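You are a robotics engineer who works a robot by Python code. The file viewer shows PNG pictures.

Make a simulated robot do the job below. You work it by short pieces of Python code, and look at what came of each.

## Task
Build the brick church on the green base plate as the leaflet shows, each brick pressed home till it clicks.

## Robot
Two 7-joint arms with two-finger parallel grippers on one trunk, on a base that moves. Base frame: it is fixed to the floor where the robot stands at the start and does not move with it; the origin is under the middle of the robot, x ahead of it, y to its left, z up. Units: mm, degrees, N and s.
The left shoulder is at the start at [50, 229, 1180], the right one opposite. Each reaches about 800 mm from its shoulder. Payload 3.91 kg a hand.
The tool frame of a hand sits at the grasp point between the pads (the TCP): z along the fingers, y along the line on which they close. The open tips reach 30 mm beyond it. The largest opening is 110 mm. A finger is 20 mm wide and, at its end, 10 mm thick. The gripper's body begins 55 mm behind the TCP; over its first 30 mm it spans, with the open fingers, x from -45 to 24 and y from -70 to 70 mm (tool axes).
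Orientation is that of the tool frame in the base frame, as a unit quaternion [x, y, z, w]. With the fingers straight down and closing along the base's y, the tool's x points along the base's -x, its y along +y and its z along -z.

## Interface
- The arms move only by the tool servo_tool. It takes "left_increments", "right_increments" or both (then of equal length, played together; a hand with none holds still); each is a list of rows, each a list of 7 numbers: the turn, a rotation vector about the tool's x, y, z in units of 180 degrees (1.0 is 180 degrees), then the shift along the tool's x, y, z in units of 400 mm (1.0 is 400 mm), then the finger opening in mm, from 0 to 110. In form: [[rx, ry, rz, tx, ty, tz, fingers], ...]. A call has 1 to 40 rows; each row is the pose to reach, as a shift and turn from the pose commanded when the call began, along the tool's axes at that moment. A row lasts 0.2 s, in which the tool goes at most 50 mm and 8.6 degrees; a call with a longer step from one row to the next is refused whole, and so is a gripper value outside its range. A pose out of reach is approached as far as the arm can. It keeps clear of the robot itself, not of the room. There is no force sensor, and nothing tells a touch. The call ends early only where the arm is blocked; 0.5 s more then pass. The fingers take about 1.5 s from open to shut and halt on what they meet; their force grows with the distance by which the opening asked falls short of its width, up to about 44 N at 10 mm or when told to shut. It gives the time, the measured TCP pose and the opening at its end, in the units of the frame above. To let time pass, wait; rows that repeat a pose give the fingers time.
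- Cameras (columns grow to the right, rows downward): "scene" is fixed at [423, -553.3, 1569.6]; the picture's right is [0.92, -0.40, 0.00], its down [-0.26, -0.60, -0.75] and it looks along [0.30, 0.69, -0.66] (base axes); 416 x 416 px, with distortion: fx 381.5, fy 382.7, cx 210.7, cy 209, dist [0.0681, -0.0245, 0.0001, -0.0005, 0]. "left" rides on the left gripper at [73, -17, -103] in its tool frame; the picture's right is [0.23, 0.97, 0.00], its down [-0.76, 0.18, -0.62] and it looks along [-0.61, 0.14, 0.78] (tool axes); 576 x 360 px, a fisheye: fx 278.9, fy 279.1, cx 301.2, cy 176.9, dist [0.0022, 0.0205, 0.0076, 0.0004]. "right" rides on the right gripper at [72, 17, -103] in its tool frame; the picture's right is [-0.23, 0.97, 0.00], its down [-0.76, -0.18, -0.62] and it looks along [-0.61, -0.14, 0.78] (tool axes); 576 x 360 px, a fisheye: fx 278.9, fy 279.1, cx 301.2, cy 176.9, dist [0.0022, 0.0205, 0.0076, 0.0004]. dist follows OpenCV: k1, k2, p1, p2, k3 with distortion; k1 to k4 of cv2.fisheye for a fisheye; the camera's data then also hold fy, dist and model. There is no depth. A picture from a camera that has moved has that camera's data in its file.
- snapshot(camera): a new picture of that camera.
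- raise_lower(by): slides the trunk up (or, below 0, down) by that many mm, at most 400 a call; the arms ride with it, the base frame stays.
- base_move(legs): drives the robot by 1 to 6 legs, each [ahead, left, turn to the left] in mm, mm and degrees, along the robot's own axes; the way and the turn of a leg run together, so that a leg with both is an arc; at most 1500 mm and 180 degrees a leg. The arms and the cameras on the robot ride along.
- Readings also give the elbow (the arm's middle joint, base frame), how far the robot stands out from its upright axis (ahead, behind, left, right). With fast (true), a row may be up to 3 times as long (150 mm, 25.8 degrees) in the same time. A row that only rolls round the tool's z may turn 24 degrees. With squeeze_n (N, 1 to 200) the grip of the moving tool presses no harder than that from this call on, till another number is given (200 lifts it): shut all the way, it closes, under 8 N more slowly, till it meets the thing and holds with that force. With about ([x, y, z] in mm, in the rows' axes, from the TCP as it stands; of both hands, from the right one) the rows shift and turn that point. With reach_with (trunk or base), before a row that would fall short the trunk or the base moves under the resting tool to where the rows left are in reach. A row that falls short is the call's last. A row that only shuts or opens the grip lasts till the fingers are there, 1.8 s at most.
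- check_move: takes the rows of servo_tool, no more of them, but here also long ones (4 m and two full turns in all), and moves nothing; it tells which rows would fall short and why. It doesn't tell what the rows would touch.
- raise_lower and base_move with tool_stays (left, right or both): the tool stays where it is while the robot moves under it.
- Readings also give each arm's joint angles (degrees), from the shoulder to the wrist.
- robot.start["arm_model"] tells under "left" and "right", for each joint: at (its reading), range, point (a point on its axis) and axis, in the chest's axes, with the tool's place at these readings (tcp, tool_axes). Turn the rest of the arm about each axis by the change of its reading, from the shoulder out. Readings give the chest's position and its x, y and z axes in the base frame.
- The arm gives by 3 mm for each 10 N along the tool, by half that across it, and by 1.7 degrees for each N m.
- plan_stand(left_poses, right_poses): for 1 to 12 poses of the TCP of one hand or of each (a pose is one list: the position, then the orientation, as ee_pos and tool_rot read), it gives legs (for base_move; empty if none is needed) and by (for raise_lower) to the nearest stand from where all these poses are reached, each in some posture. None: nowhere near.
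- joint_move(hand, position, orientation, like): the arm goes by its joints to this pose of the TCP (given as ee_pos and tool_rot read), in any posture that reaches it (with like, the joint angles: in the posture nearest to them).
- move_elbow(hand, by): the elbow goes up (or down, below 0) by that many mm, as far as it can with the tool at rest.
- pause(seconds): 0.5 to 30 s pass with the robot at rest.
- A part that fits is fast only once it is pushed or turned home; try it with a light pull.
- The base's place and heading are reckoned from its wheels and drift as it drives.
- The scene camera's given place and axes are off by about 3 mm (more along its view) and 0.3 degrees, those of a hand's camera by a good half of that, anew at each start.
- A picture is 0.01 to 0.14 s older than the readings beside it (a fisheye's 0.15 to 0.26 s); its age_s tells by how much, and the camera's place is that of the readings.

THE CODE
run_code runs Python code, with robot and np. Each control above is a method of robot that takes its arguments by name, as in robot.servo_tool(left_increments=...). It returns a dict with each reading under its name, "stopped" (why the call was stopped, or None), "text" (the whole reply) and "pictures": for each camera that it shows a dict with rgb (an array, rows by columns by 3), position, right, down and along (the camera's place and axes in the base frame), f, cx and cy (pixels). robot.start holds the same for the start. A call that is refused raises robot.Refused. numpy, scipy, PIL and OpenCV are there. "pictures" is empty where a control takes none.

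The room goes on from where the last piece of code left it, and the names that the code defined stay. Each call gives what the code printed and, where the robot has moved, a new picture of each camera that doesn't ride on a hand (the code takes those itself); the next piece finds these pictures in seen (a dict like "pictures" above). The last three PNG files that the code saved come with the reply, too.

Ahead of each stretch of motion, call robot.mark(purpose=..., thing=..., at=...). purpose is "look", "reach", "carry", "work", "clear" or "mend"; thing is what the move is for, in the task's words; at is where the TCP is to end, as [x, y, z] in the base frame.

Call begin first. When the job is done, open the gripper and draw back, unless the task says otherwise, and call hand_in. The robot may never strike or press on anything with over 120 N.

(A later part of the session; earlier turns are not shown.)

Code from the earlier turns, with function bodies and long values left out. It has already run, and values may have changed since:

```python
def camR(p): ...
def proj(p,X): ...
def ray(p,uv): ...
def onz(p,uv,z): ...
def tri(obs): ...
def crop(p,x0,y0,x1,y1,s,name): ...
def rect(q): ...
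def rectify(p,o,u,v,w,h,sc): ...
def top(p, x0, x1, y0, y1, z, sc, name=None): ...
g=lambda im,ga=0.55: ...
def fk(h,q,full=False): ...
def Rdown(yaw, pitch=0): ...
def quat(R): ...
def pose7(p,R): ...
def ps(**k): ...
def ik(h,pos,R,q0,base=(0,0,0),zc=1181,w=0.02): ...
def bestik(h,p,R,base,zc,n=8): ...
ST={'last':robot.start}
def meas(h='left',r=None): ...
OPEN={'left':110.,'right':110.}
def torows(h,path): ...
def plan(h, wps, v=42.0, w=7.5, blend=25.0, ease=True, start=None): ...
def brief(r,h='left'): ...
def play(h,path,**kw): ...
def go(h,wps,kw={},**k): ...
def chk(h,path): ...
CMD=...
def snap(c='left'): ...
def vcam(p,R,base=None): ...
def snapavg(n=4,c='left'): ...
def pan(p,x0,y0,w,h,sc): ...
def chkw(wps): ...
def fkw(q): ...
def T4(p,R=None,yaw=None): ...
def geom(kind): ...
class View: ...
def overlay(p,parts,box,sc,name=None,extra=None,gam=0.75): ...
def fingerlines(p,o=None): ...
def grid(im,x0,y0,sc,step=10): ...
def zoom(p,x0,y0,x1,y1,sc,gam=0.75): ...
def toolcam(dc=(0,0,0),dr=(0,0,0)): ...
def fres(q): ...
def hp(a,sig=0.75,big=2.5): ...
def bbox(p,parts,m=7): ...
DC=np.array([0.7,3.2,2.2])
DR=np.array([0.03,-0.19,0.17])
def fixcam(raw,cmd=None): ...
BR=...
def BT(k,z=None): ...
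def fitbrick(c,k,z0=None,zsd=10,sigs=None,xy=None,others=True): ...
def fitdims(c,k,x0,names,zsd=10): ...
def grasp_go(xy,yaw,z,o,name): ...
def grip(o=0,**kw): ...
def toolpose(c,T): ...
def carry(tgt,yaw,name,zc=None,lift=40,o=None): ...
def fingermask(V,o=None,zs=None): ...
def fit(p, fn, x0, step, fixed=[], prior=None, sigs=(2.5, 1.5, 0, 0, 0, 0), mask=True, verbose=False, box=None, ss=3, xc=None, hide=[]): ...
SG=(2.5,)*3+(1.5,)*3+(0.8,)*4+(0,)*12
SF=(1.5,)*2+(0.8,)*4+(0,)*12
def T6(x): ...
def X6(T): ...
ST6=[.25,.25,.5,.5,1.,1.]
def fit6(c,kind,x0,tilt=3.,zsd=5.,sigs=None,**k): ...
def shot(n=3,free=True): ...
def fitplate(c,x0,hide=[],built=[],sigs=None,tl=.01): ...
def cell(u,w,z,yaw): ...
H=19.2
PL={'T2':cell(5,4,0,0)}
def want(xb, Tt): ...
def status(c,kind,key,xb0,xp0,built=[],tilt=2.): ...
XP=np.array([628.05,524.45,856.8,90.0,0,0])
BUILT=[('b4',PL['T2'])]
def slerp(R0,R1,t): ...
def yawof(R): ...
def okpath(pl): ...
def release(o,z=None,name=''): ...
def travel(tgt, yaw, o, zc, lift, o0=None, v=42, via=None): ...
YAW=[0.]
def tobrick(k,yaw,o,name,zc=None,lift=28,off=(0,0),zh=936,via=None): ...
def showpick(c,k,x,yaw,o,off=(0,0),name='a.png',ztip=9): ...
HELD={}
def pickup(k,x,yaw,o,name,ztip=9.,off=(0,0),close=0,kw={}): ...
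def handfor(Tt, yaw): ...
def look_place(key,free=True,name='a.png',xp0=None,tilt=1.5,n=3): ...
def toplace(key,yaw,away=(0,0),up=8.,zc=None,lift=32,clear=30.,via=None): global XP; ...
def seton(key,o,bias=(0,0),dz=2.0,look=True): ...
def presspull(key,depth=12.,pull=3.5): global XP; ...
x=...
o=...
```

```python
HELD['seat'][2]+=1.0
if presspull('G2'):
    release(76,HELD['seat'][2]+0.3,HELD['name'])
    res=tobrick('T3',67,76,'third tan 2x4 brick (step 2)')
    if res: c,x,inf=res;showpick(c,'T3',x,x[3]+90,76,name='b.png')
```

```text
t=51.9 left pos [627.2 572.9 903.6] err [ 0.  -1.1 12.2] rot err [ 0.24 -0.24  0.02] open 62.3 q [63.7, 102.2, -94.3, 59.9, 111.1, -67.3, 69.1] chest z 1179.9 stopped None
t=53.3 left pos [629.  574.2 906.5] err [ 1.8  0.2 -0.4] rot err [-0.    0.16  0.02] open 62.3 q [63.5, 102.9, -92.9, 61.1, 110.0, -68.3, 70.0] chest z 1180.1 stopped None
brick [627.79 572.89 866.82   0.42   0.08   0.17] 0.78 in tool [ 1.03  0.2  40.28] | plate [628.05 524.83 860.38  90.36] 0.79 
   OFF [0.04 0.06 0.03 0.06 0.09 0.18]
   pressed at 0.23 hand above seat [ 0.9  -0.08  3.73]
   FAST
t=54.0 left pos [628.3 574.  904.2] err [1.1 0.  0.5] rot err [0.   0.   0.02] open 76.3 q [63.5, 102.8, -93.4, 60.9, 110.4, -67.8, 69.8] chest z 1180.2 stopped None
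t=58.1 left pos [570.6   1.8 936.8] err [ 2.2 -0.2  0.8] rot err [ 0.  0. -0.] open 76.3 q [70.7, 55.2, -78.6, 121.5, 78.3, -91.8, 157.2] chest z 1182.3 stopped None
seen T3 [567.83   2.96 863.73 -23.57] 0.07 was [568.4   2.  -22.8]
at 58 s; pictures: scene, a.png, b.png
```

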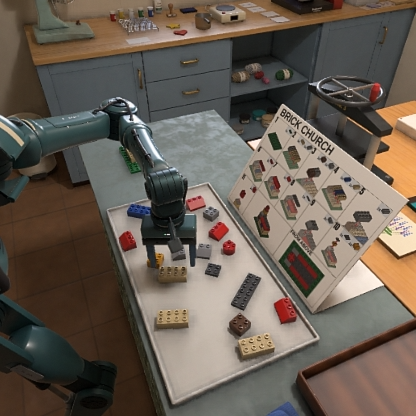

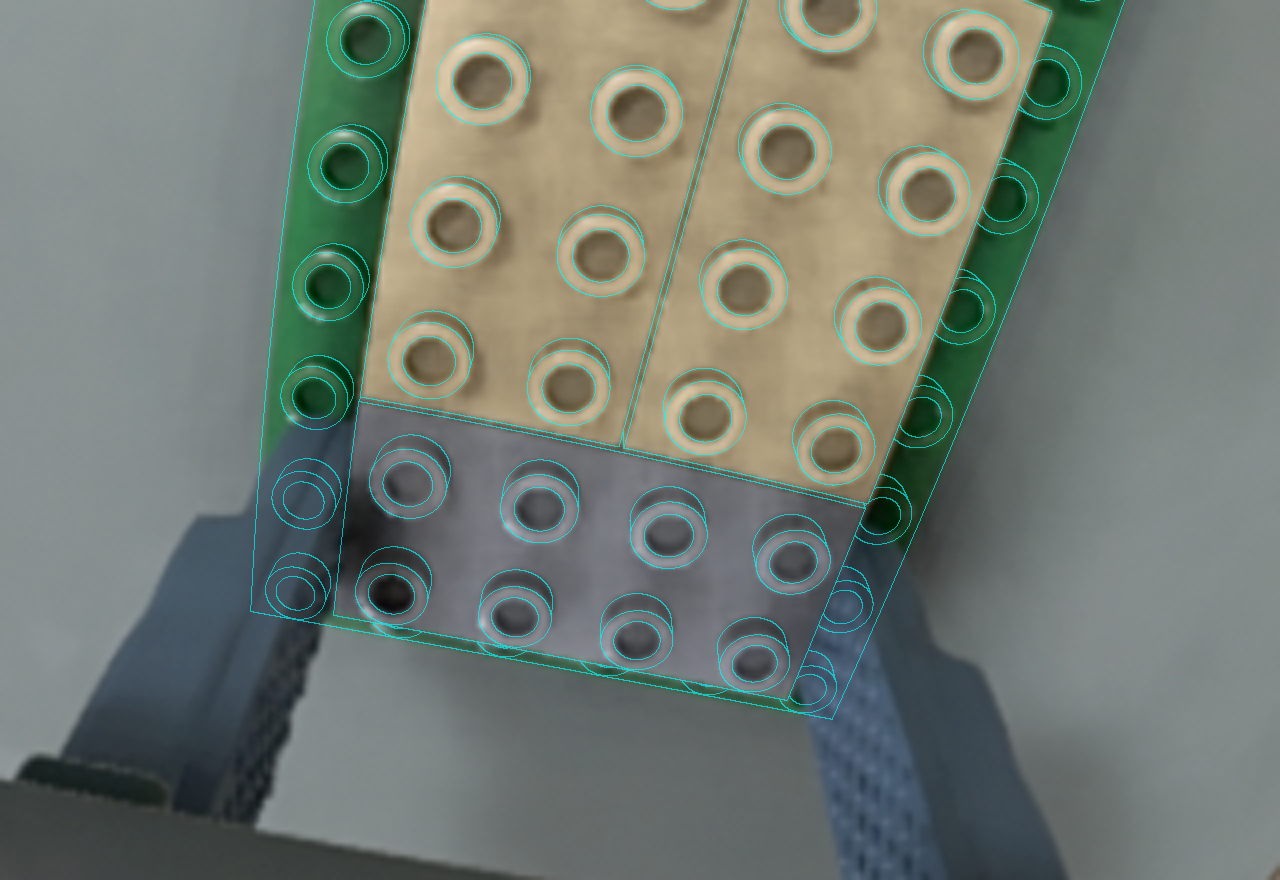

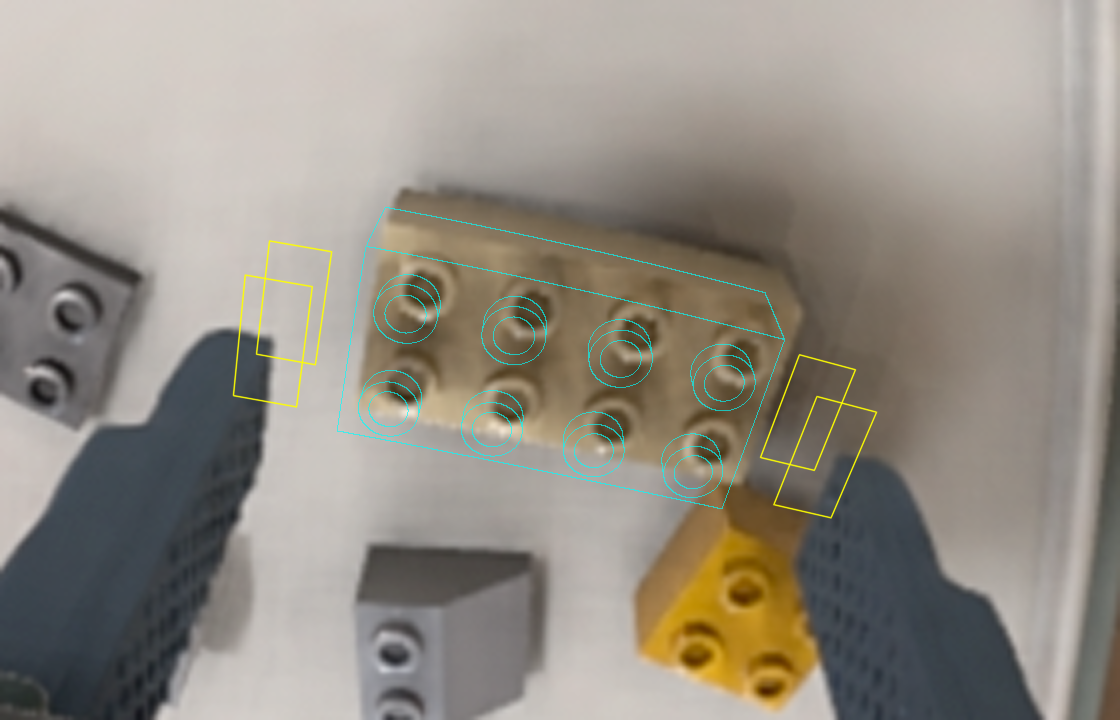

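```python
def seek(c,k,zsd=1.0,good=0.55):
    best=None;b=BR[k]
    for d in [(0,0),(0,-3.5),(0,3.5),(3.5,0),(-3.5,0),(3.5,3.5),(-3.5,-3.5),(3.5,-3.5),(-3.5,3.5),(0,-7),(0,7),(7,0),(-7,0)]:
        x,inf=fitbrick(c,k,z0=863.7,zsd=zsd,sigs=SG,xy=np.array(b[1:3])+d)
        if inf and (best is None or inf['expl']>best[1]['expl']):best=(x,inf)
        if best and best[1]['expl']>good:break
    return best
def tobrick(k,yaw,o,name,zc=None,lift=28,off=(0,0),zh=936,via=None):
    b=BR[k];tgt=np.r_[np.array(b[1:3])+off,zh];p=CMD['left'][0]
    pl=travel(tgt,yaw,o,zc or max(p[2]+lift+8,zh+10),lift,via=via)
    if not okpath(pl):return None
    robot.mark(purpose='reach',thing=name,at=tgt.round(1).tolist())
    r=play('left',pl);YAW[0]=yaw
    c=shot(3);x,inf=seek(c,k);print('seen',k,x.round(2),round(inf['expl'],2),'was',np.round(b[1:],1))
    return c,x,inf
c=shot(3);x,inf=seek(c,'T3');print(x.round(2),inf['expl']);showpick(c,'T3',x,x[3]+90,76,name='b.png')
for k in ('OR','GS2'):
    xx,ii=seek(c,k,0.3);print(k,xx.round(1),round(ii['expl'],2),BR[k])
    if ii['expl']>0.5:BR[k][1:]=[xx[0],xx[1],xx[3]]
```

```text
[564.52   0.05 862.09 -22.87] 0.6388657959005797
OR [541.2  56.2 863.2 -37.4] 0.67 ['b2', 541, 55, -35]
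GS2 [ 599.1   57.6  863.3 -104.2] 0.73 ['s2', np.float64(602.9736021199643), np.float64(59.26099610990302), np.float64(-103.06303764371496)]
at 58 s; pictures: b.png
```

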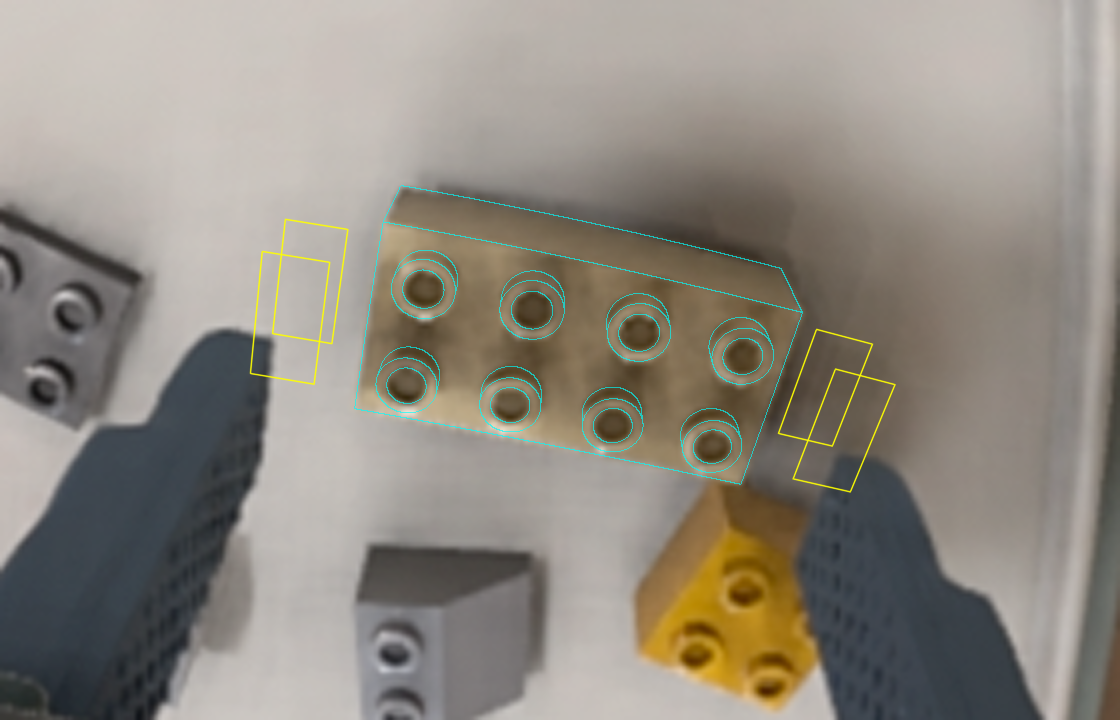

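```python
look_place.__defaults__=(True,'a.png',None,0.4,3)
x[2]=862.8
pickup('T3',x,x[3]+90,76,'third tan 2x4 brick (step 2)');del BR['T3']
o=toplace('T3',90,away=(0,-3))
if o is not None and np.abs(o[:2]).max()<7 and 5.5<o[2]<11: o=seton('T3',o,bias=(0,0.1))
```

```text
t=60.2 left pos [563.5  -0.  902.2] err [-1.  -0.1  0.4] rot err [-0.1  -0.06  0.18] open 62.3 q [66.6, 54.2, -80.8, 120.5, 73.3, -88.3, 158.0] chest z 1182.3 stopped None
held [564.06  -2.1  864.98 -22.69   0.22  -0.47] 0.13 in tool [ 2.18 -0.35 36.82]
t=64.6 left pos [627.9 475.3 906.4] err [ 0.8 -0.8 -0.4] rot err [ 0.   -0.16  0.1 ] open 62.3 q [64.1, 107.5, -89.8, 85.6, 100.2, -66.2, 91.7] chest z 1182.7 stopped None
brick [627.36 474.78 868.67   0.45   0.05  -0.34] 0.25 in tool [ 1.28 -0.16 38.13] | plate [628.02 525.46 856.93  90.28] 0.71 
   OFF [-0.89 -2.68  5.35  0.17  0.06 -0.34]
at 65 s; pictures: scene, a.png
```

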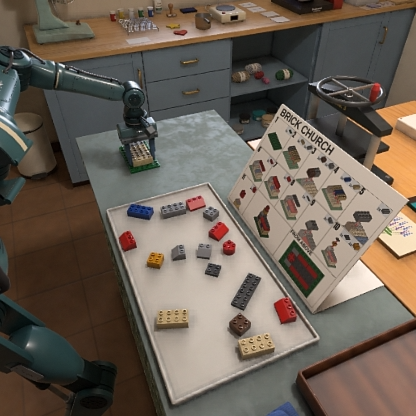

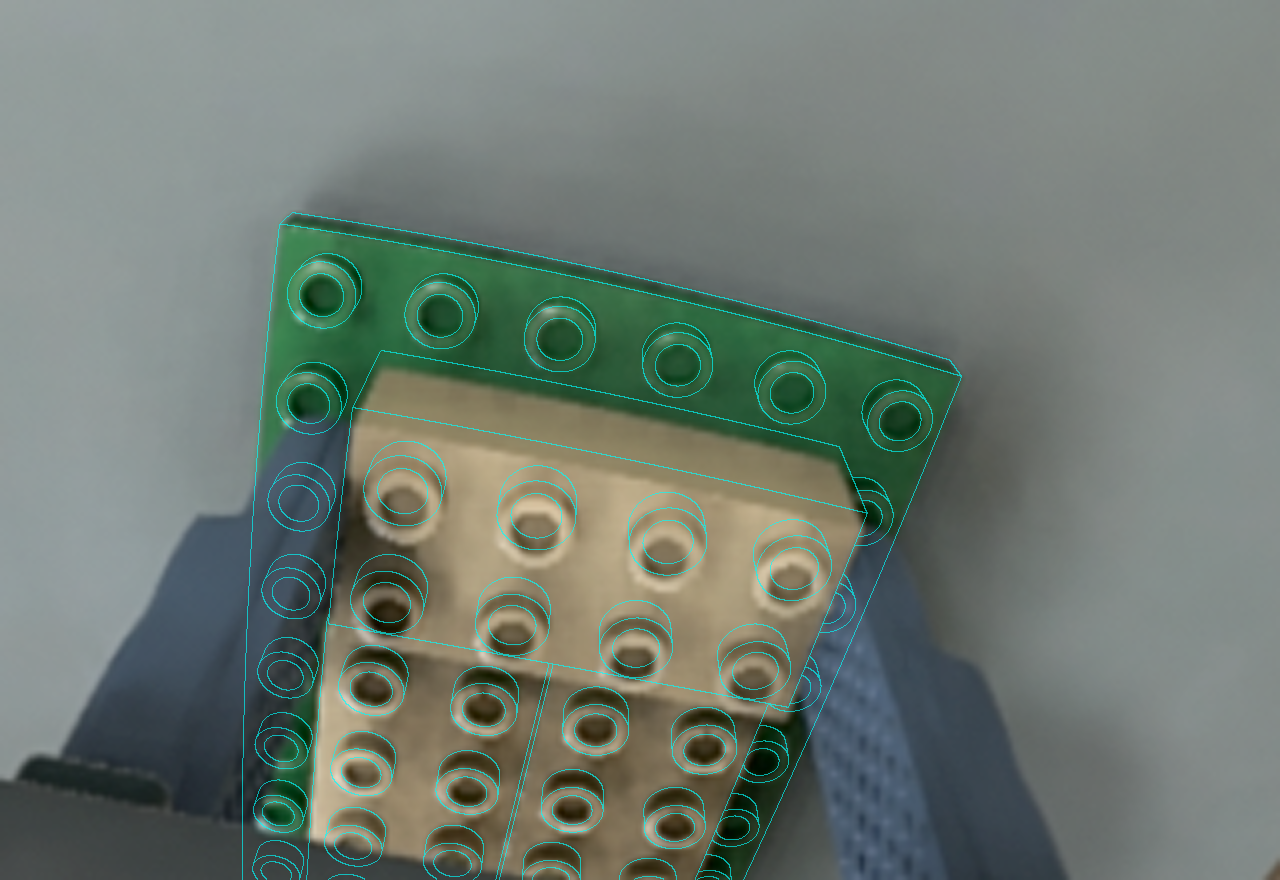

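```python
SFF=(0.8,)*5+(0,)*14
def robust(f,x0,good=0.55,r=1.8,R=np.eye(3)):
    best=None
    starts=[((0,0),SFF),((0,0),SF),((r,0),SFF),((-r,0),SFF),((0,r),SFF),((0,-r),SFF),((0,0),SG),((2*r,0),SFF),((-2*r,0),SFF),((0,2*r),SFF),((0,-2*r),SFF),((r,r),SF),((-r,r),SF),((r,-r),SF),((-r,-r),SF)]
    for d,sg in starts:
        x=np.array(x0,float);x[:3]+=R@np.r_[d,0]
        x,inf=f(x,sg)
        if inf and (best is None or inf['expl']>best[1]['expl']):best=(x,inf)
        if best and best[1]['expl']>good:break
    x,inf=f(best[0],(0,)*10)
    return (x,inf) if inf['expl']>best[1]['expl']-0.02 else best
def fitheld(c,kind,xb0,tilt=0.4,zsd=1.5,fixed=[],good=0.6):
    return robust(lambda x,sg:fit(c,lambda x:[(kind,T6(x))],x,ST6,prior=[10,10,zsd,10,tilt,tilt],sigs=sg,fixed=fixed,xc=xb0),xb0,good,R=c['tcp'][1])
def pickup(k,x,yaw,o,name,ztip=9.,off=(0,0),close=0,kw={},good=0.6):
    p=np.r_[x[:2]+off,x[2]+30+ztip];R=Rdown(yaw)
    robot.mark(purpose='reach',thing=name,at=p.round(1).tolist())
    pl=plan('left',[(np.r_[p[:2],max(p[2]+8,x[2]+30+26)],R,o,16),(p,R,o,14)])
    play('left',pl+[(p,R,close)],**kw);YAW[0]=yaw
    c=shot(3);kind=BR[k][0]
    xb,inf=fitheld(c,kind,np.r_[x,0,0],good=good);HT=toolpose(c,T6(xb))
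    HELD.update(k=k,kind=kind,HT=HT,name=name,c=c,xb=xb);HELD.pop('xp',None);print('held',xb.round(2),round(inf['expl'],2),'in tool',HT[:3,3].round(2))
    overlay(c,[(kind,T6(xb))],(200,60,400,200),5,'b.png')
    if inf['expl']<0.45: print('POOR FIT');return False
    del BR[k];return True
def look_place(key,free=True,name='a.png',xp0=None,tilt=0.4,n=3):
    c=shot(n,free);kind=HELD['kind'];xb0=X6(T4(*c['tcp'])@HELD['HT'])
    xp0=(XP if xp0 is None else xp0).copy()
    scene=[(k,T6(xp0)@T) for k,T in BUILT]
    xp,i2=robust(lambda x,sg:fitplate(c,x,[(kind,T6(xb0))],vis(c,BUILT,xp0),sigs=sg),xp0,0.58)
    scene=[(k,T6(xp)@T) for k,T in BUILT]
    xb,i1=fitheld(c,kind,xb0,tilt,fixed=[s for s in scene if np.linalg.norm(s[1][:3,3]-xb0[:3])<62])
    o=xb-X6(T6(xp)@PL[key]);o[3]=(o[3]+45)%90-45
    print('brick',xb.round(2),round(i1['expl'],2),'in tool',toolpose(c,T6(xb))[:3,3].round(2),'| plate',xp[:4].round(2),round(i2['expl'],2),'\n   OFF',o.round(2))
    if name:overlay(c,[('g10',T6(xp))]+scene+[(kind,T6(xb))],(150,0,470,220),4,name)
    HELD['good']=i1['expl']>0.45 and i2['expl']>0.45
    return c,xb,xp,o
def vis(c,built,xp0): return built
def relook(key):
    global XP
    c,xb,xp,o=look_place(key);XP=xp.copy();XP[4:]=0;HELD['HT']=toolpose(c,T6(xb));return o
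o=relook('T3')
```

```text
brick [627.06 477.04 868.82   0.39   0.23  -0.21] 0.82 in tool [-0.98  0.12 37.97] | plate [628.01 525.46 856.93  90.29] 0.72 
   OFF [-1.19 -0.42  5.5   0.1   0.23 -0.21]
at 65 s; pictures: a.png
```

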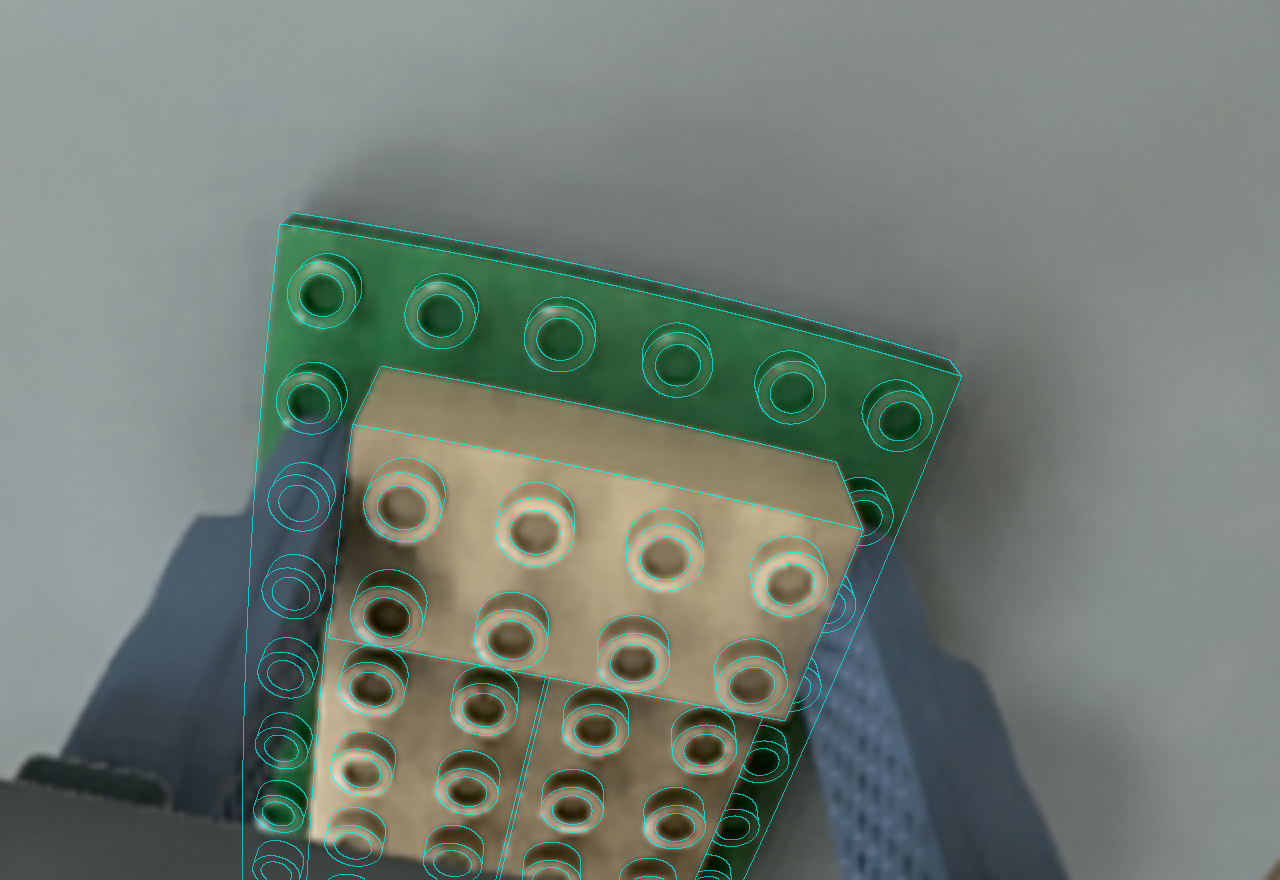

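```python
tc=toolcam(DC,DR)
def onx(uv,x=9.5):
    v=ray(tc,uv);t=(x-tc['position'][0])/v[:,0];return tc['position']+v*t[:,None]
print('finger outline',onx([(186,97),(178,101),(164,119),(150,121),(134,141),(111,167)]).round(1)[:,1:].tolist())
def aligned(o): return HELD['good'] and np.abs(o[:2]).max()<0.8 and o[2]<4.8 and abs(o[3])<1.2
PL.update(G22=cell(2,4,H,0),BN=cell(2,2,H,0))
o=seton('T3',o,bias=(0,0.1))
if aligned(o) and presspull('T3'):
    release(76,HELD['seat'][2]+0.3,HELD['name'])
    res=tobrick('G22',28,44,'grey 2x2 brick (step 3)')
    if res: c,x,inf=res;showpick(c,'G22',x,x[3],44,name='b.png')
```

```text
finger outline [[-61.7, 30.5], [-64.0, 24.5], [-63.2, 4.8], [-68.7, 1.2], [-68.1, -15.4], [-68.9, -32.9]]
t=65.5 left pos [629.3 477.5 906.9] err [1.  0.9 3.6] rot err [ 0.16 -0.16  0.2 ] open 62.3 q [64.1, 107.2, -90.0, 85.1, 100.3, -66.0, 91.6] chest z 1182.8 stopped None
brick [629.11 478.38 869.23   0.44   0.3   -0.28] 0.82 in tool [-1.    0.13 38.06] | plate [629.67 526.31 858.35  90.41] 0.77 
   OFF [-0.9   0.07  4.48  0.03  0.31 -0.28]
   hand above seat [0.82 0.7  5.99]
at 66 s; pictures: scene, a.png
```

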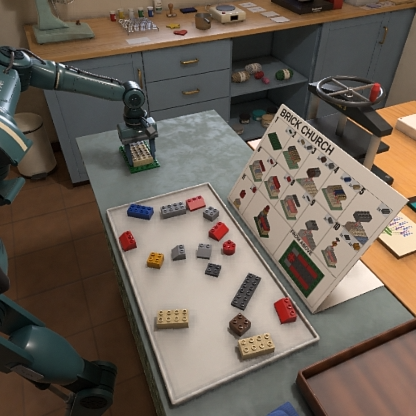

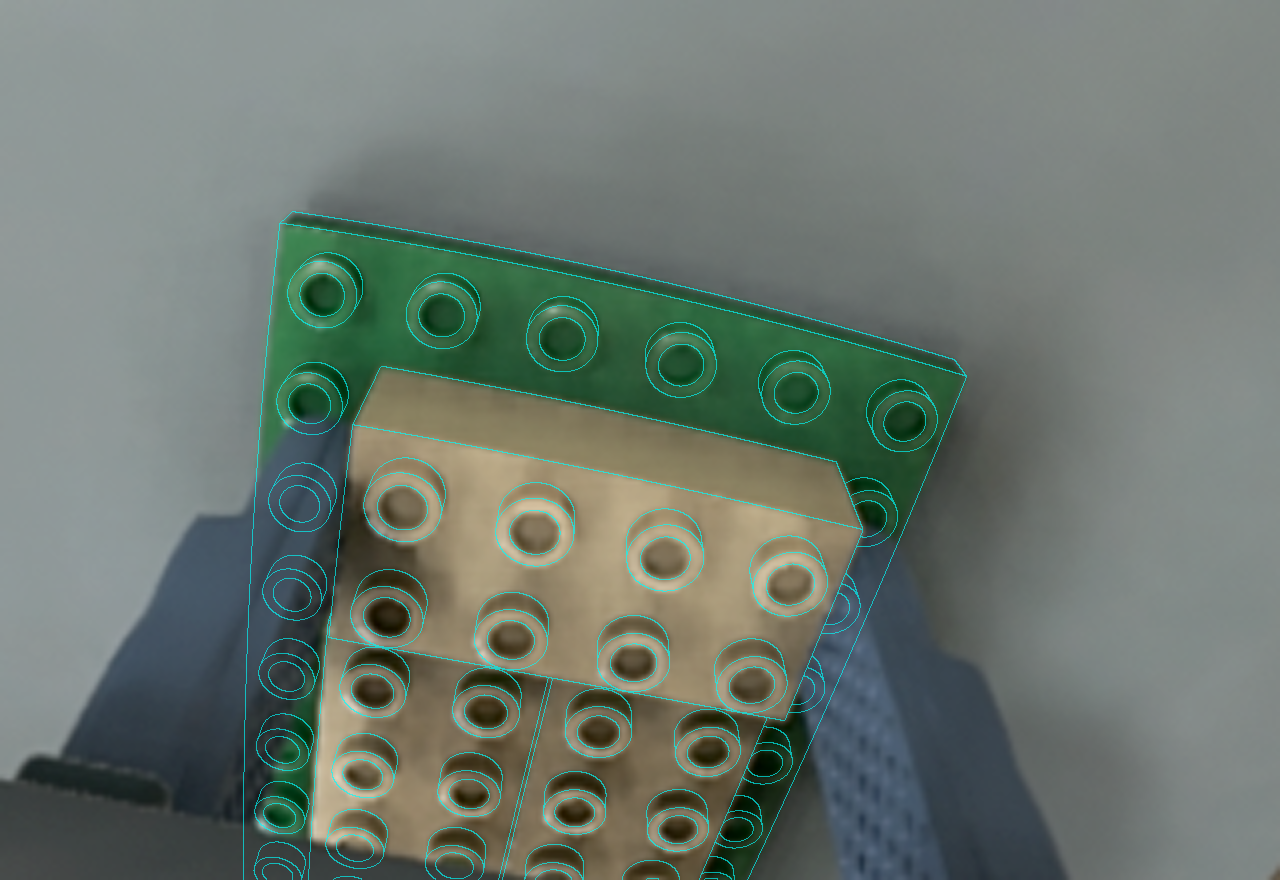

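```python
HELD['seat'][2]+=1.2
robot.mark(purpose='work',thing='press home: '+HELD['name'],at=HELD['seat'].round(1).tolist())
go('left',[(HELD['seat']+[0,0,-3],HELD['R'],None,3)])
c,xb,xp,o=look_place('T3',free=False,xp0=HELD['xp']);print(c['pm']-HELD['seat'])
```

```text
t=66.3 left pos [629.5 477.4 906.8] err [1.2 0.8 7.3] rot err [ 0.16 -0.16  0.2 ] open 62.3 q [64.0, 106.9, -90.0, 84.7, 100.4, -66.0, 91.5] chest z 1182.2 stopped None
brick [629.29 478.34 869.18   0.45   0.34  -0.28] 0.82 in tool [-0.99  0.13 38.04] | plate [629.79 526.3  858.29  90.44] 0.77 
   OFF [-0.87  0.04  4.5   0.02  0.35 -0.28]
[1.00750744 0.64729029 4.72456177]
at 66 s; pictures: scene, a.png
```

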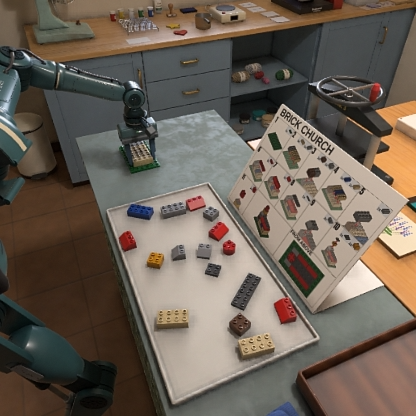

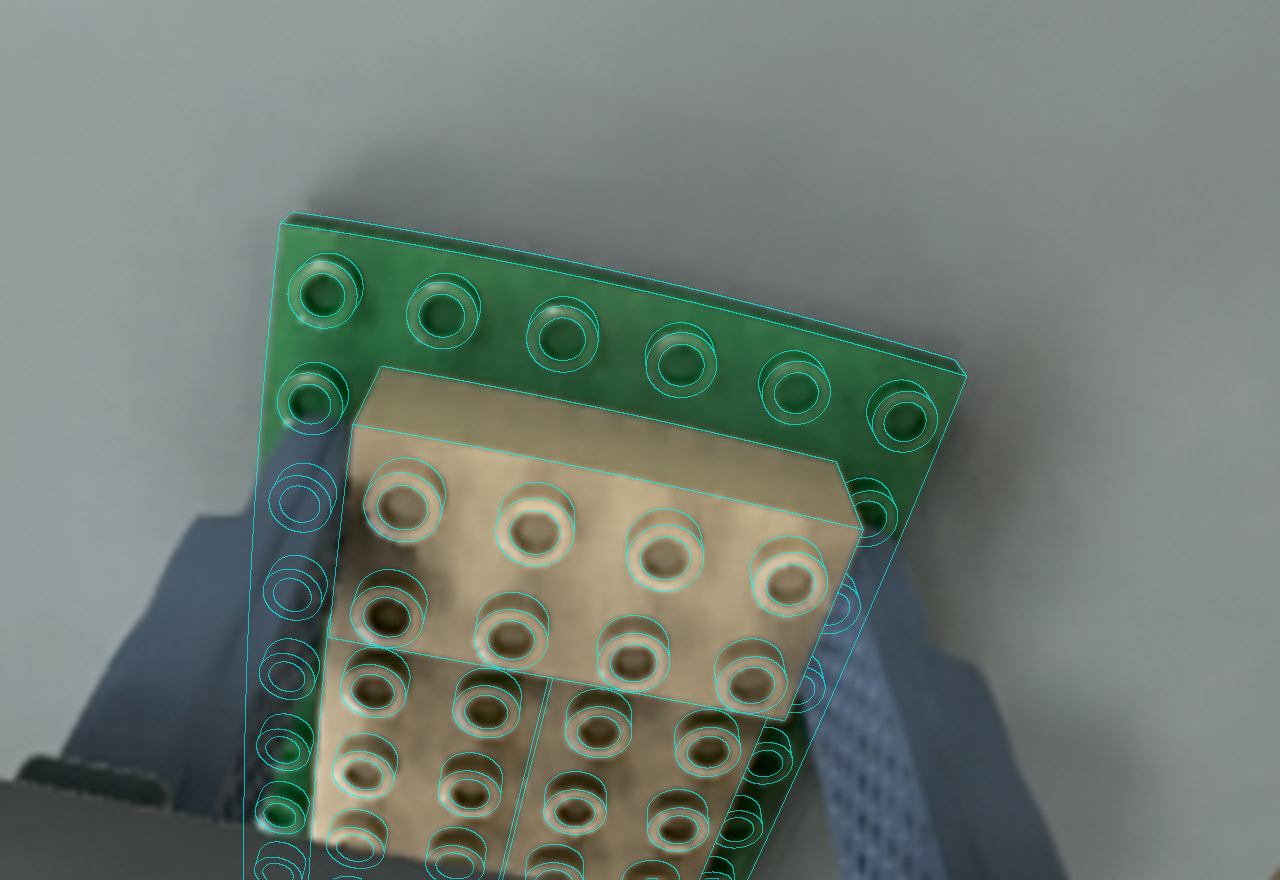

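```python
robot.mark(purpose='mend',thing='realign '+HELD['name'],at=(HELD['seat']+[0.9,-1.2,7]).round(1).tolist())
s_=HELD['seat'];R_=HELD['R']
play('left',plan('left',[(s_+[0,-0.3,4],R_,None,5),(s_+[0,-1.2,7],R_,None,3)])+[(s_+[0.9,-1.2,7],R_,0)])
o=relook('T3')
```

```text
t=67.8 left pos [629.6 475.1 910.6] err [ 0.4 -0.3  1.1] rot err [ 0.   -0.16  0.2 ] open 62.3 q [64.0, 107.3, -89.1, 85.4, 100.2, -66.8, 91.9] chest z 1183.2 stopped None
brick [629.12 476.39 871.52   0.41   0.25  -0.12] 0.82 in tool [-0.98  0.15 37.98] | plate [629.2  525.66 858.13  90.44] 0.74 
   OFF [-0.45 -1.27  6.99 -0.03  0.26 -0.12]
at 68 s; pictures: scene, a.png
```

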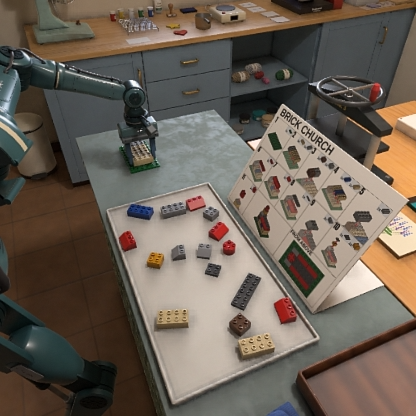

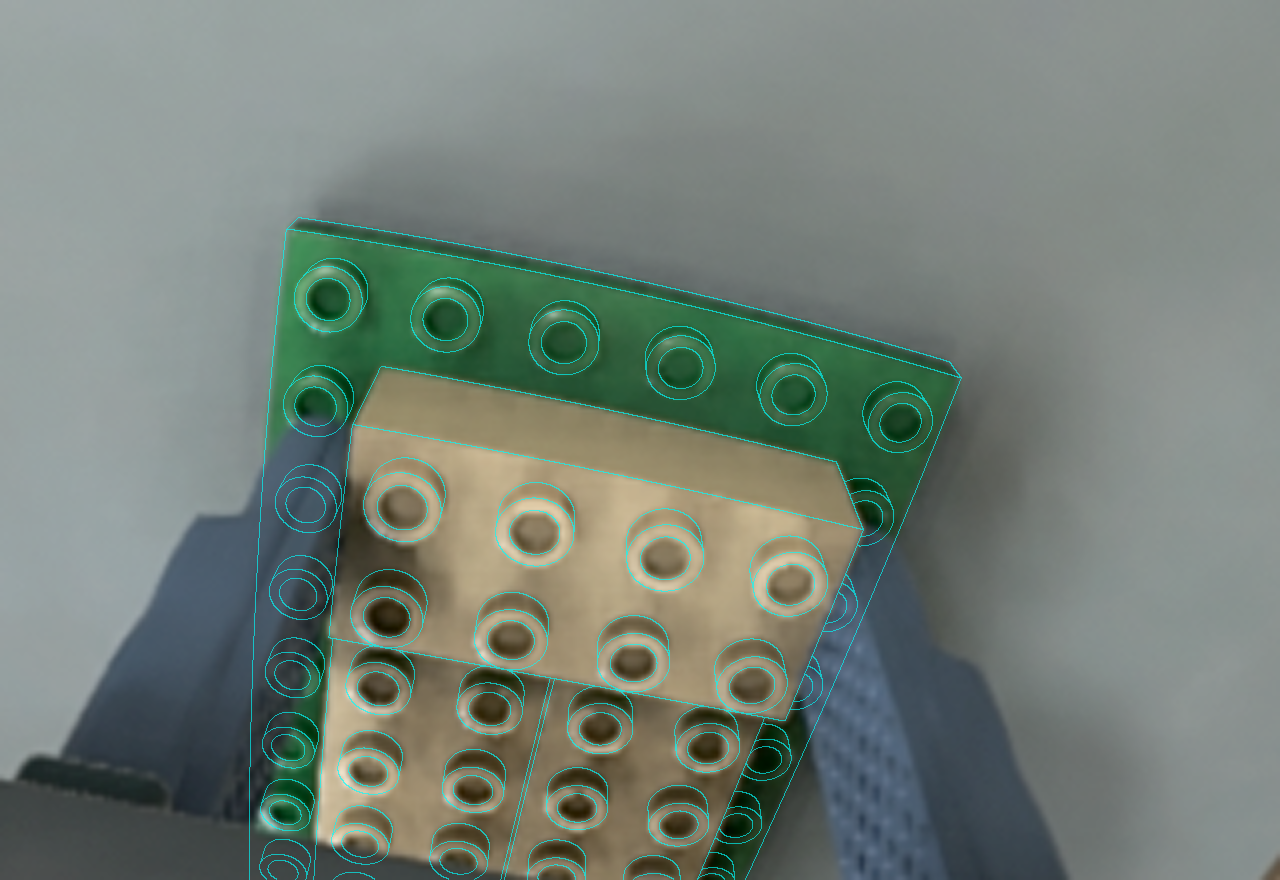

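```python
def seton(key,o,nrm=(0,0),bias=0.0,dz=2.0,look=True):
    # nrm: unit direction toward the neighbour; the shift along its face is done before touching it
    p,R=CMD['left'];yw=YAW[0]-o[3];R1=Rdown(yw);HT=HELD['HT'];nrm=np.r_[nrm,0.]
    seat=p+R@HT[:3,3]-o[:3]-R1@HT[:3,3]+nrm*bias;HELD['seat']=seat;HELD['R']=R1
    robot.mark(purpose='carry',thing=HELD['name'],at=seat.round(1).tolist())
    gap=np.array([min(max(-(o[j]*nrm[j]),0),1.2)*nrm[j] for j in range(3)]);z1=min(o[2],max(7,o[2]-3));og=OPEN['left']
    rows=[(seat-gap+[0,0,z1],R1,og),(seat-gap*0.6+[0,0,min(z1,6.6)],R1,og),(seat+[0,0,min(z1,6.0)],R1,og),(seat+[0,0,4.6],R1,og),(seat+[0,0,dz],R1,og)]
    play('left',rows);YAW[0]=yw
    if look:
        c,xb,xp,o=look_place(key,free=False,xp0=XP+np.r_[0.7,0,0.5,0,0,0]);HELD['xp']=xp;e=c['pm']-seat;print('   hand above seat',e.round(2))
        HELD['seat'][2]+=np.clip(e[2]-o[2],-2,2)*0.7
        return o
def aligned(o): return HELD['good'] and np.abs(o[:2]).max()<0.6 and o[2]<4.4 and abs(o[3])<1.2
o=seton('T3',o,nrm=(0,1))
if aligned(o) and presspull('T3'):
    release(76,HELD['seat'][2]+0.3,HELD['name'])
    res=tobrick('G22',28,44,'grey 2x2 brick (step 3)')
    if res: c,x,inf=res;showpick(c,'G22',x,x[3],44,name='b.png')
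```

```text
t=69.0 left pos [631.  476.1 906.4] err [ 1.4 -0.6  1.9] rot err [ 0.   -0.16  0.17] open 62.3 q [63.8, 106.8, -89.6, 84.6, 100.4, -66.2, 91.4] chest z 1183.3 stopped None
brick [630.98 477.11 868.79   0.42   0.32  -0.17] 0.82 in tool [-1.    0.13 37.99] | plate [629.43 525.09 856.53  90.45] 0.74 
   OFF [ 1.18  0.02  5.86 -0.03  0.33 -0.17]
   hand above seat [ 1.42 -0.58  4.27]
at 69 s; pictures: scene, a.png
```

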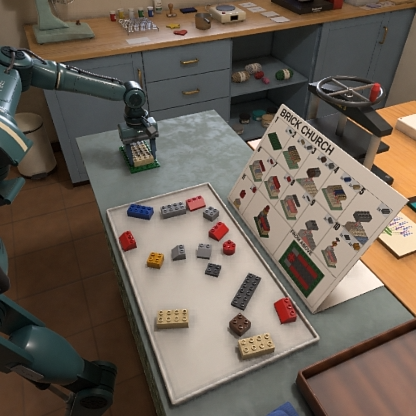

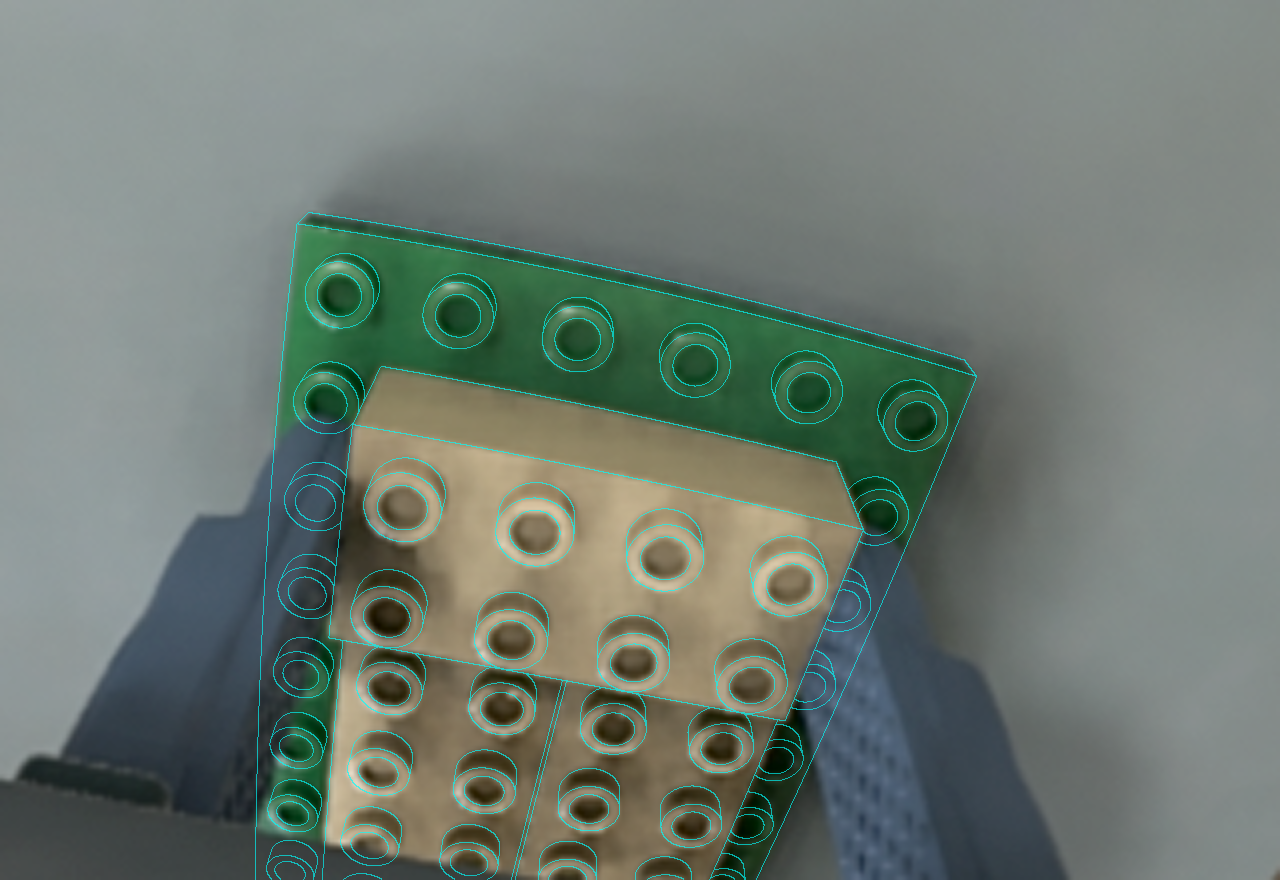

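```python
c,xb,xp,o=look_place('T3',free=False,xp0=HELD['xp']+[0,0,1.3,0,0,0],name=None)
def slide(key,o,extra=0.9,load=1.2):
    p,R=CMD['left'];d=-o[:2]*(1+extra/np.linalg.norm(o[:2]));d=np.r_[d,0];og=OPEN['left']
    robot.mark(purpose='work',thing='ease onto the studs: '+HELD['name'],at=(HELD['seat']+d).round(1).tolist())
    z=HELD['seat'][2]+load-p[2]
    play('left',[(p+d*t+[0,0,z],R,og) for t in (0.4,0.7,1.0)]);HELD['seat']=HELD['seat']+d
    c,xb,xp,o=look_place(key,free=False,xp0=HELD['xp']);HELD['xp']=xp;print('   hand above seat',(c['pm']-HELD['seat']).round(2));return o
HELD['xp']=xp;HELD['seat'][2]=CMD['left'][0][2]-2.0
o=slide('T3',o*[1,0,1,1,1,1])
```

```text
brick [630.98 477.11 868.79   0.42   0.32  -0.17] 0.82 in tool [-1.    0.14 37.99] | plate [629.41 525.09 856.53  90.45] 0.74 
   OFF [ 1.19  0.03  5.86 -0.04  0.33 -0.17]
t=69.7 left pos [630.9 476.1 906.4] err [ 3.4 -0.6  2.7] rot err [ 0.08 -0.24  0.17] open 62.3 q [63.7, 106.9, -89.6, 84.7, 100.5, -66.0, 91.4] chest z 1183.2 stopped None
brick [630.34 477.42 868.71   0.41   0.26  -0.3 ] 0.82 in tool [-1.01  0.14 38.1 ] | plate [628.72 525.44 857.7   90.51] 0.76 
   OFF [ 1.19 -0.02  4.63 -0.09  0.27 -0.31]
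   hand above seat [ 2.79 -0.32  4.3 ]
at 70 s; pictures: scene, a.png
```

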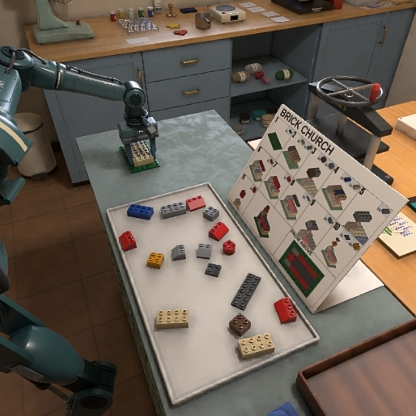

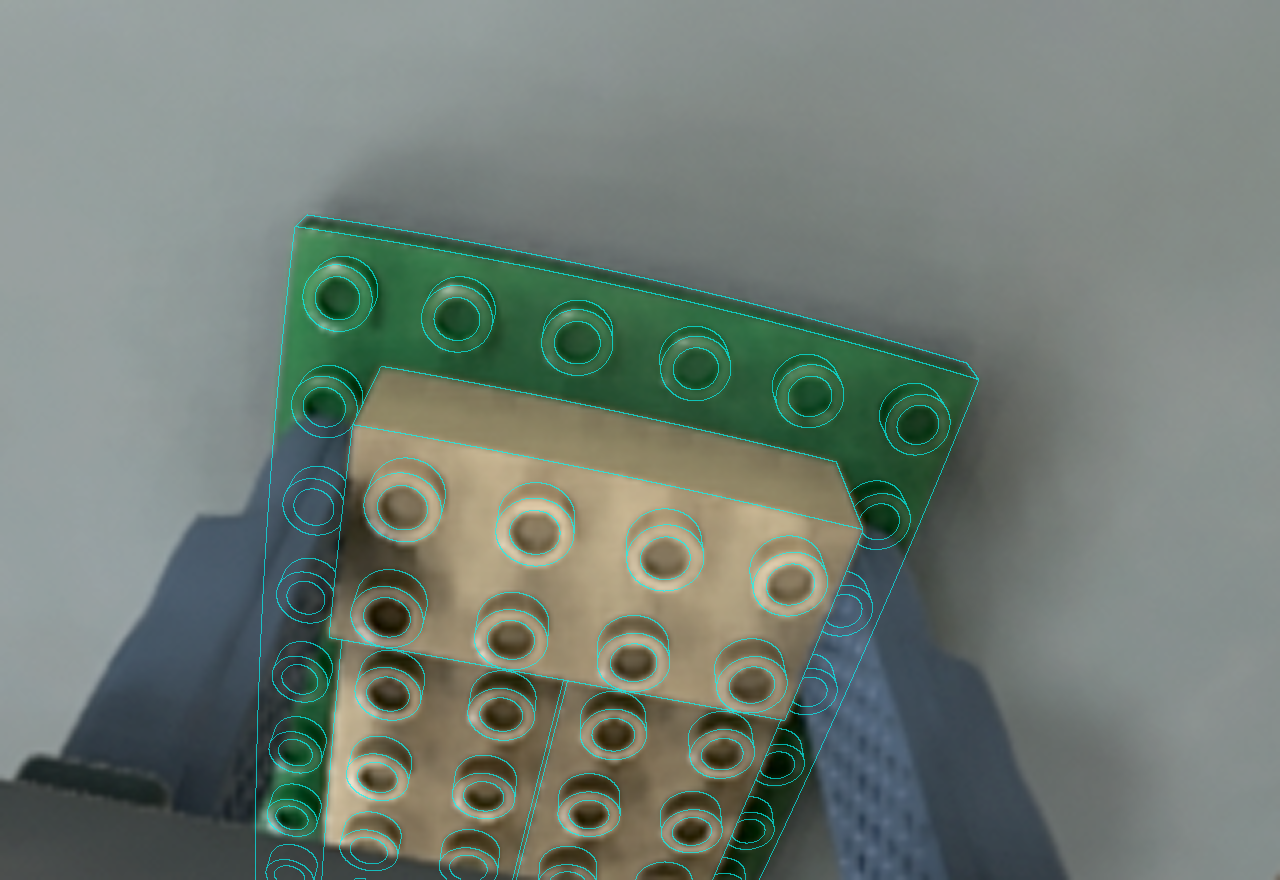

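```python
s_=HELD['seat']+[0.9,0,0];R_=HELD['R']
robot.mark(purpose='mend',thing='realign '+HELD['name'],at=(s_+[0,-1.2,8]).round(1).tolist())
play('left',[(s_+[0,-0.3,6],R_,0),(s_+[0,-1.2,11],R_,0),(s_+[0,-1.2,15],R_,0),(s_+[0,-1.2,15],R_,0),(s_+[0,-1.2,12],R_,0),(s_+[0,-1.2,8.5],R_,0)])
o=relook('T3')
```

```text
t=71.5 left pos [627.7 474.7 911.9] err [-0.7 -0.8  0.9] rot err [ 0.   -0.16  0.17] open 62.3 q [63.5, 107.5, -88.8, 85.6, 100.3, -66.7, 91.8] chest z 1183.2 stopped None
brick [628.42 476.43 873.05   0.38   0.22  -0.23] 0.82 in tool [-0.96  0.12 37.96] | plate [628.34 525.74 857.42  90.44] 0.74 
   OFF [-0.29 -1.31  9.23 -0.06  0.23 -0.24]
at 71 s; pictures: scene, a.png
```

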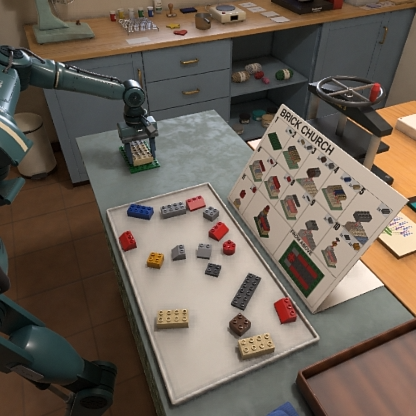

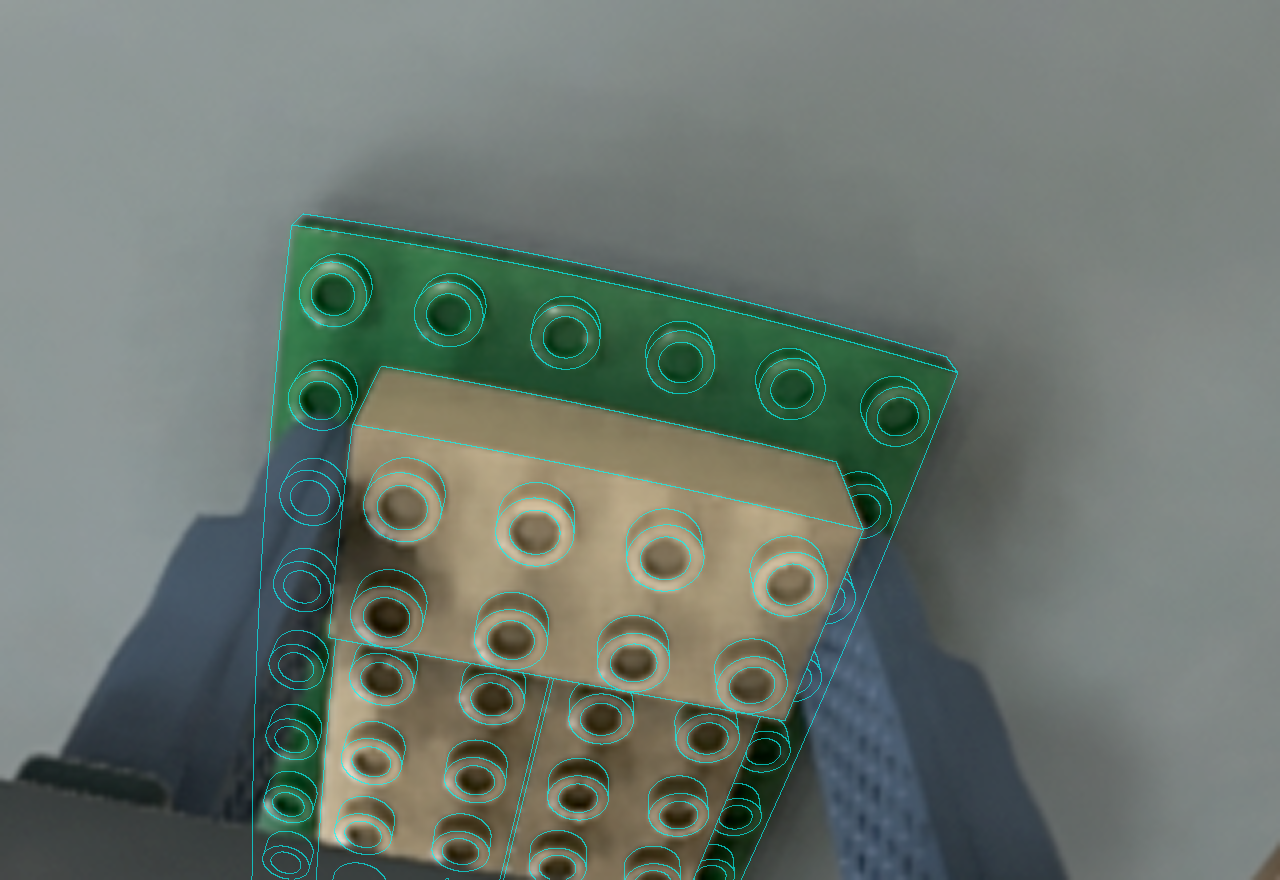

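```python
def seton(key,o,nrm=(0,0),bias=0.0,dz=1.5,look=True):
    # one steady descent; the side correction is made at its start, the neighbour is closed up to after that
    p,R=CMD['left'];yw=YAW[0]-o[3];R1=Rdown(yw);HT=HELD['HT'];nrm=np.r_[nrm,0.]
    seat=p+R@HT[:3,3]-o[:3]-R1@HT[:3,3]+nrm*bias;HELD['seat']=seat;HELD['R']=R1
    robot.mark(purpose='carry',thing=HELD['name'],at=seat.round(1).tolist())
    gap=np.array([min(max(-(o[j]*nrm[j]),0),0.8)*nrm[j] for j in range(3)]);og=OPEN['left']
    z1=o[2]-1.0;zs=np.linspace(z1,dz,max(4,int(np.ceil((z1-dz)/2.0))+1))
    rows=[(seat-gap*(i==0)+[0,0,z],R1,og) for i,z in enumerate(zs)]
    play('left',rows);YAW[0]=yw
    if look:
        c,xb,xp,o=look_place(key,free=False,xp0=XP+np.r_[0.5,0,0.5,0,0,0]);HELD['xp']=xp;e=c['pm']-seat;print('   hand above seat',e.round(2))
        HELD['seat'][2]+=np.clip(e[2]-o[2],-2,2)*0.7
        return o
o[0]*=0.5
o=seton('T3',o,nrm=(0,1))
if aligned(o) and presspull('T3'):
    release(76,HELD['seat'][2]+0.3,HELD['name'])
    res=tobrick('G22',28,44,'grey 2x2 brick (step 3)')
    if res: c,x,inf=res;showpick(c,'G22',x,x[3],44,name='b.png')
```

```text
t=72.6 left pos [628.9 477.  905.7] err [0.3 0.2 2.4] rot err [ 0.08 -0.24  0.11] open 62.3 q [63.3, 106.9, -89.5, 84.8, 100.6, -65.8, 91.4] chest z 1183.3 stopped None
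brick [628.81 477.95 867.98   0.46   0.24  -0.23] 0.81 in tool [-1.01  0.15 38.09] | plate [628.38 526.2  857.62  90.49] 0.76 
   OFF [ 0.02 -0.25  3.97 -0.03  0.25 -0.23]
   hand above seat [0.25 0.11 4.3 ]
t=73.9 left pos [629.2 476.2 902. ] err [ 0.6 -0.6 12. ] rot err [ 0.08 -0.24  0.11] open 62.3 q [62.9, 106.4, -90.1, 84.2, 100.9, -64.8, 91.2] chest z 1182.2 stopped None
t=75.0 left pos [629.  475.9 904.7] err [ 0.4 -0.9 -0.8] rot err [-0.08 -0.08  0.11] open 62.3 q [62.9, 107.1, -89.2, 85.0, 100.8, -65.7, 91.5] chest z 1181.8 stopped None
brick [628.42 476.48 867.34   0.37   0.03  -0.04] 0.8 in tool [-1.05  0.15 38.17] | plate [628.2  524.7  860.52  90.23] 0.77 
   OFF [ 0.03 -0.22  0.42  0.14  0.04 -0.04]
   pressed at -0.0 hand above seat [-0.06 -1.35  3.51]
   FAST
t=75.7 left pos [628.4 476.7 903.8] err [-0.2 -0.1  1.5] rot err [-0.08 -0.08  0.11] open 76.2 q [62.8, 106.9, -89.6, 84.8, 100.9, -65.3, 91.4] chest z 1182.0 stopped None
t=78.8 left pos [731. 155. 935.] err [-0.2 -1.3 -1. ] rot err [0.08 0.14 0.02] open 43.6 q [69.8, 68.6, -74.5, 91.5, 82.8, -87.0, 75.4] chest z 1184.6 stopped None
seen G22 [729.88 157.55 864.12  28.32] 0.72 was [731.2 156.3  28.3]
at 79 s; pictures: scene, a.png, b.png
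```

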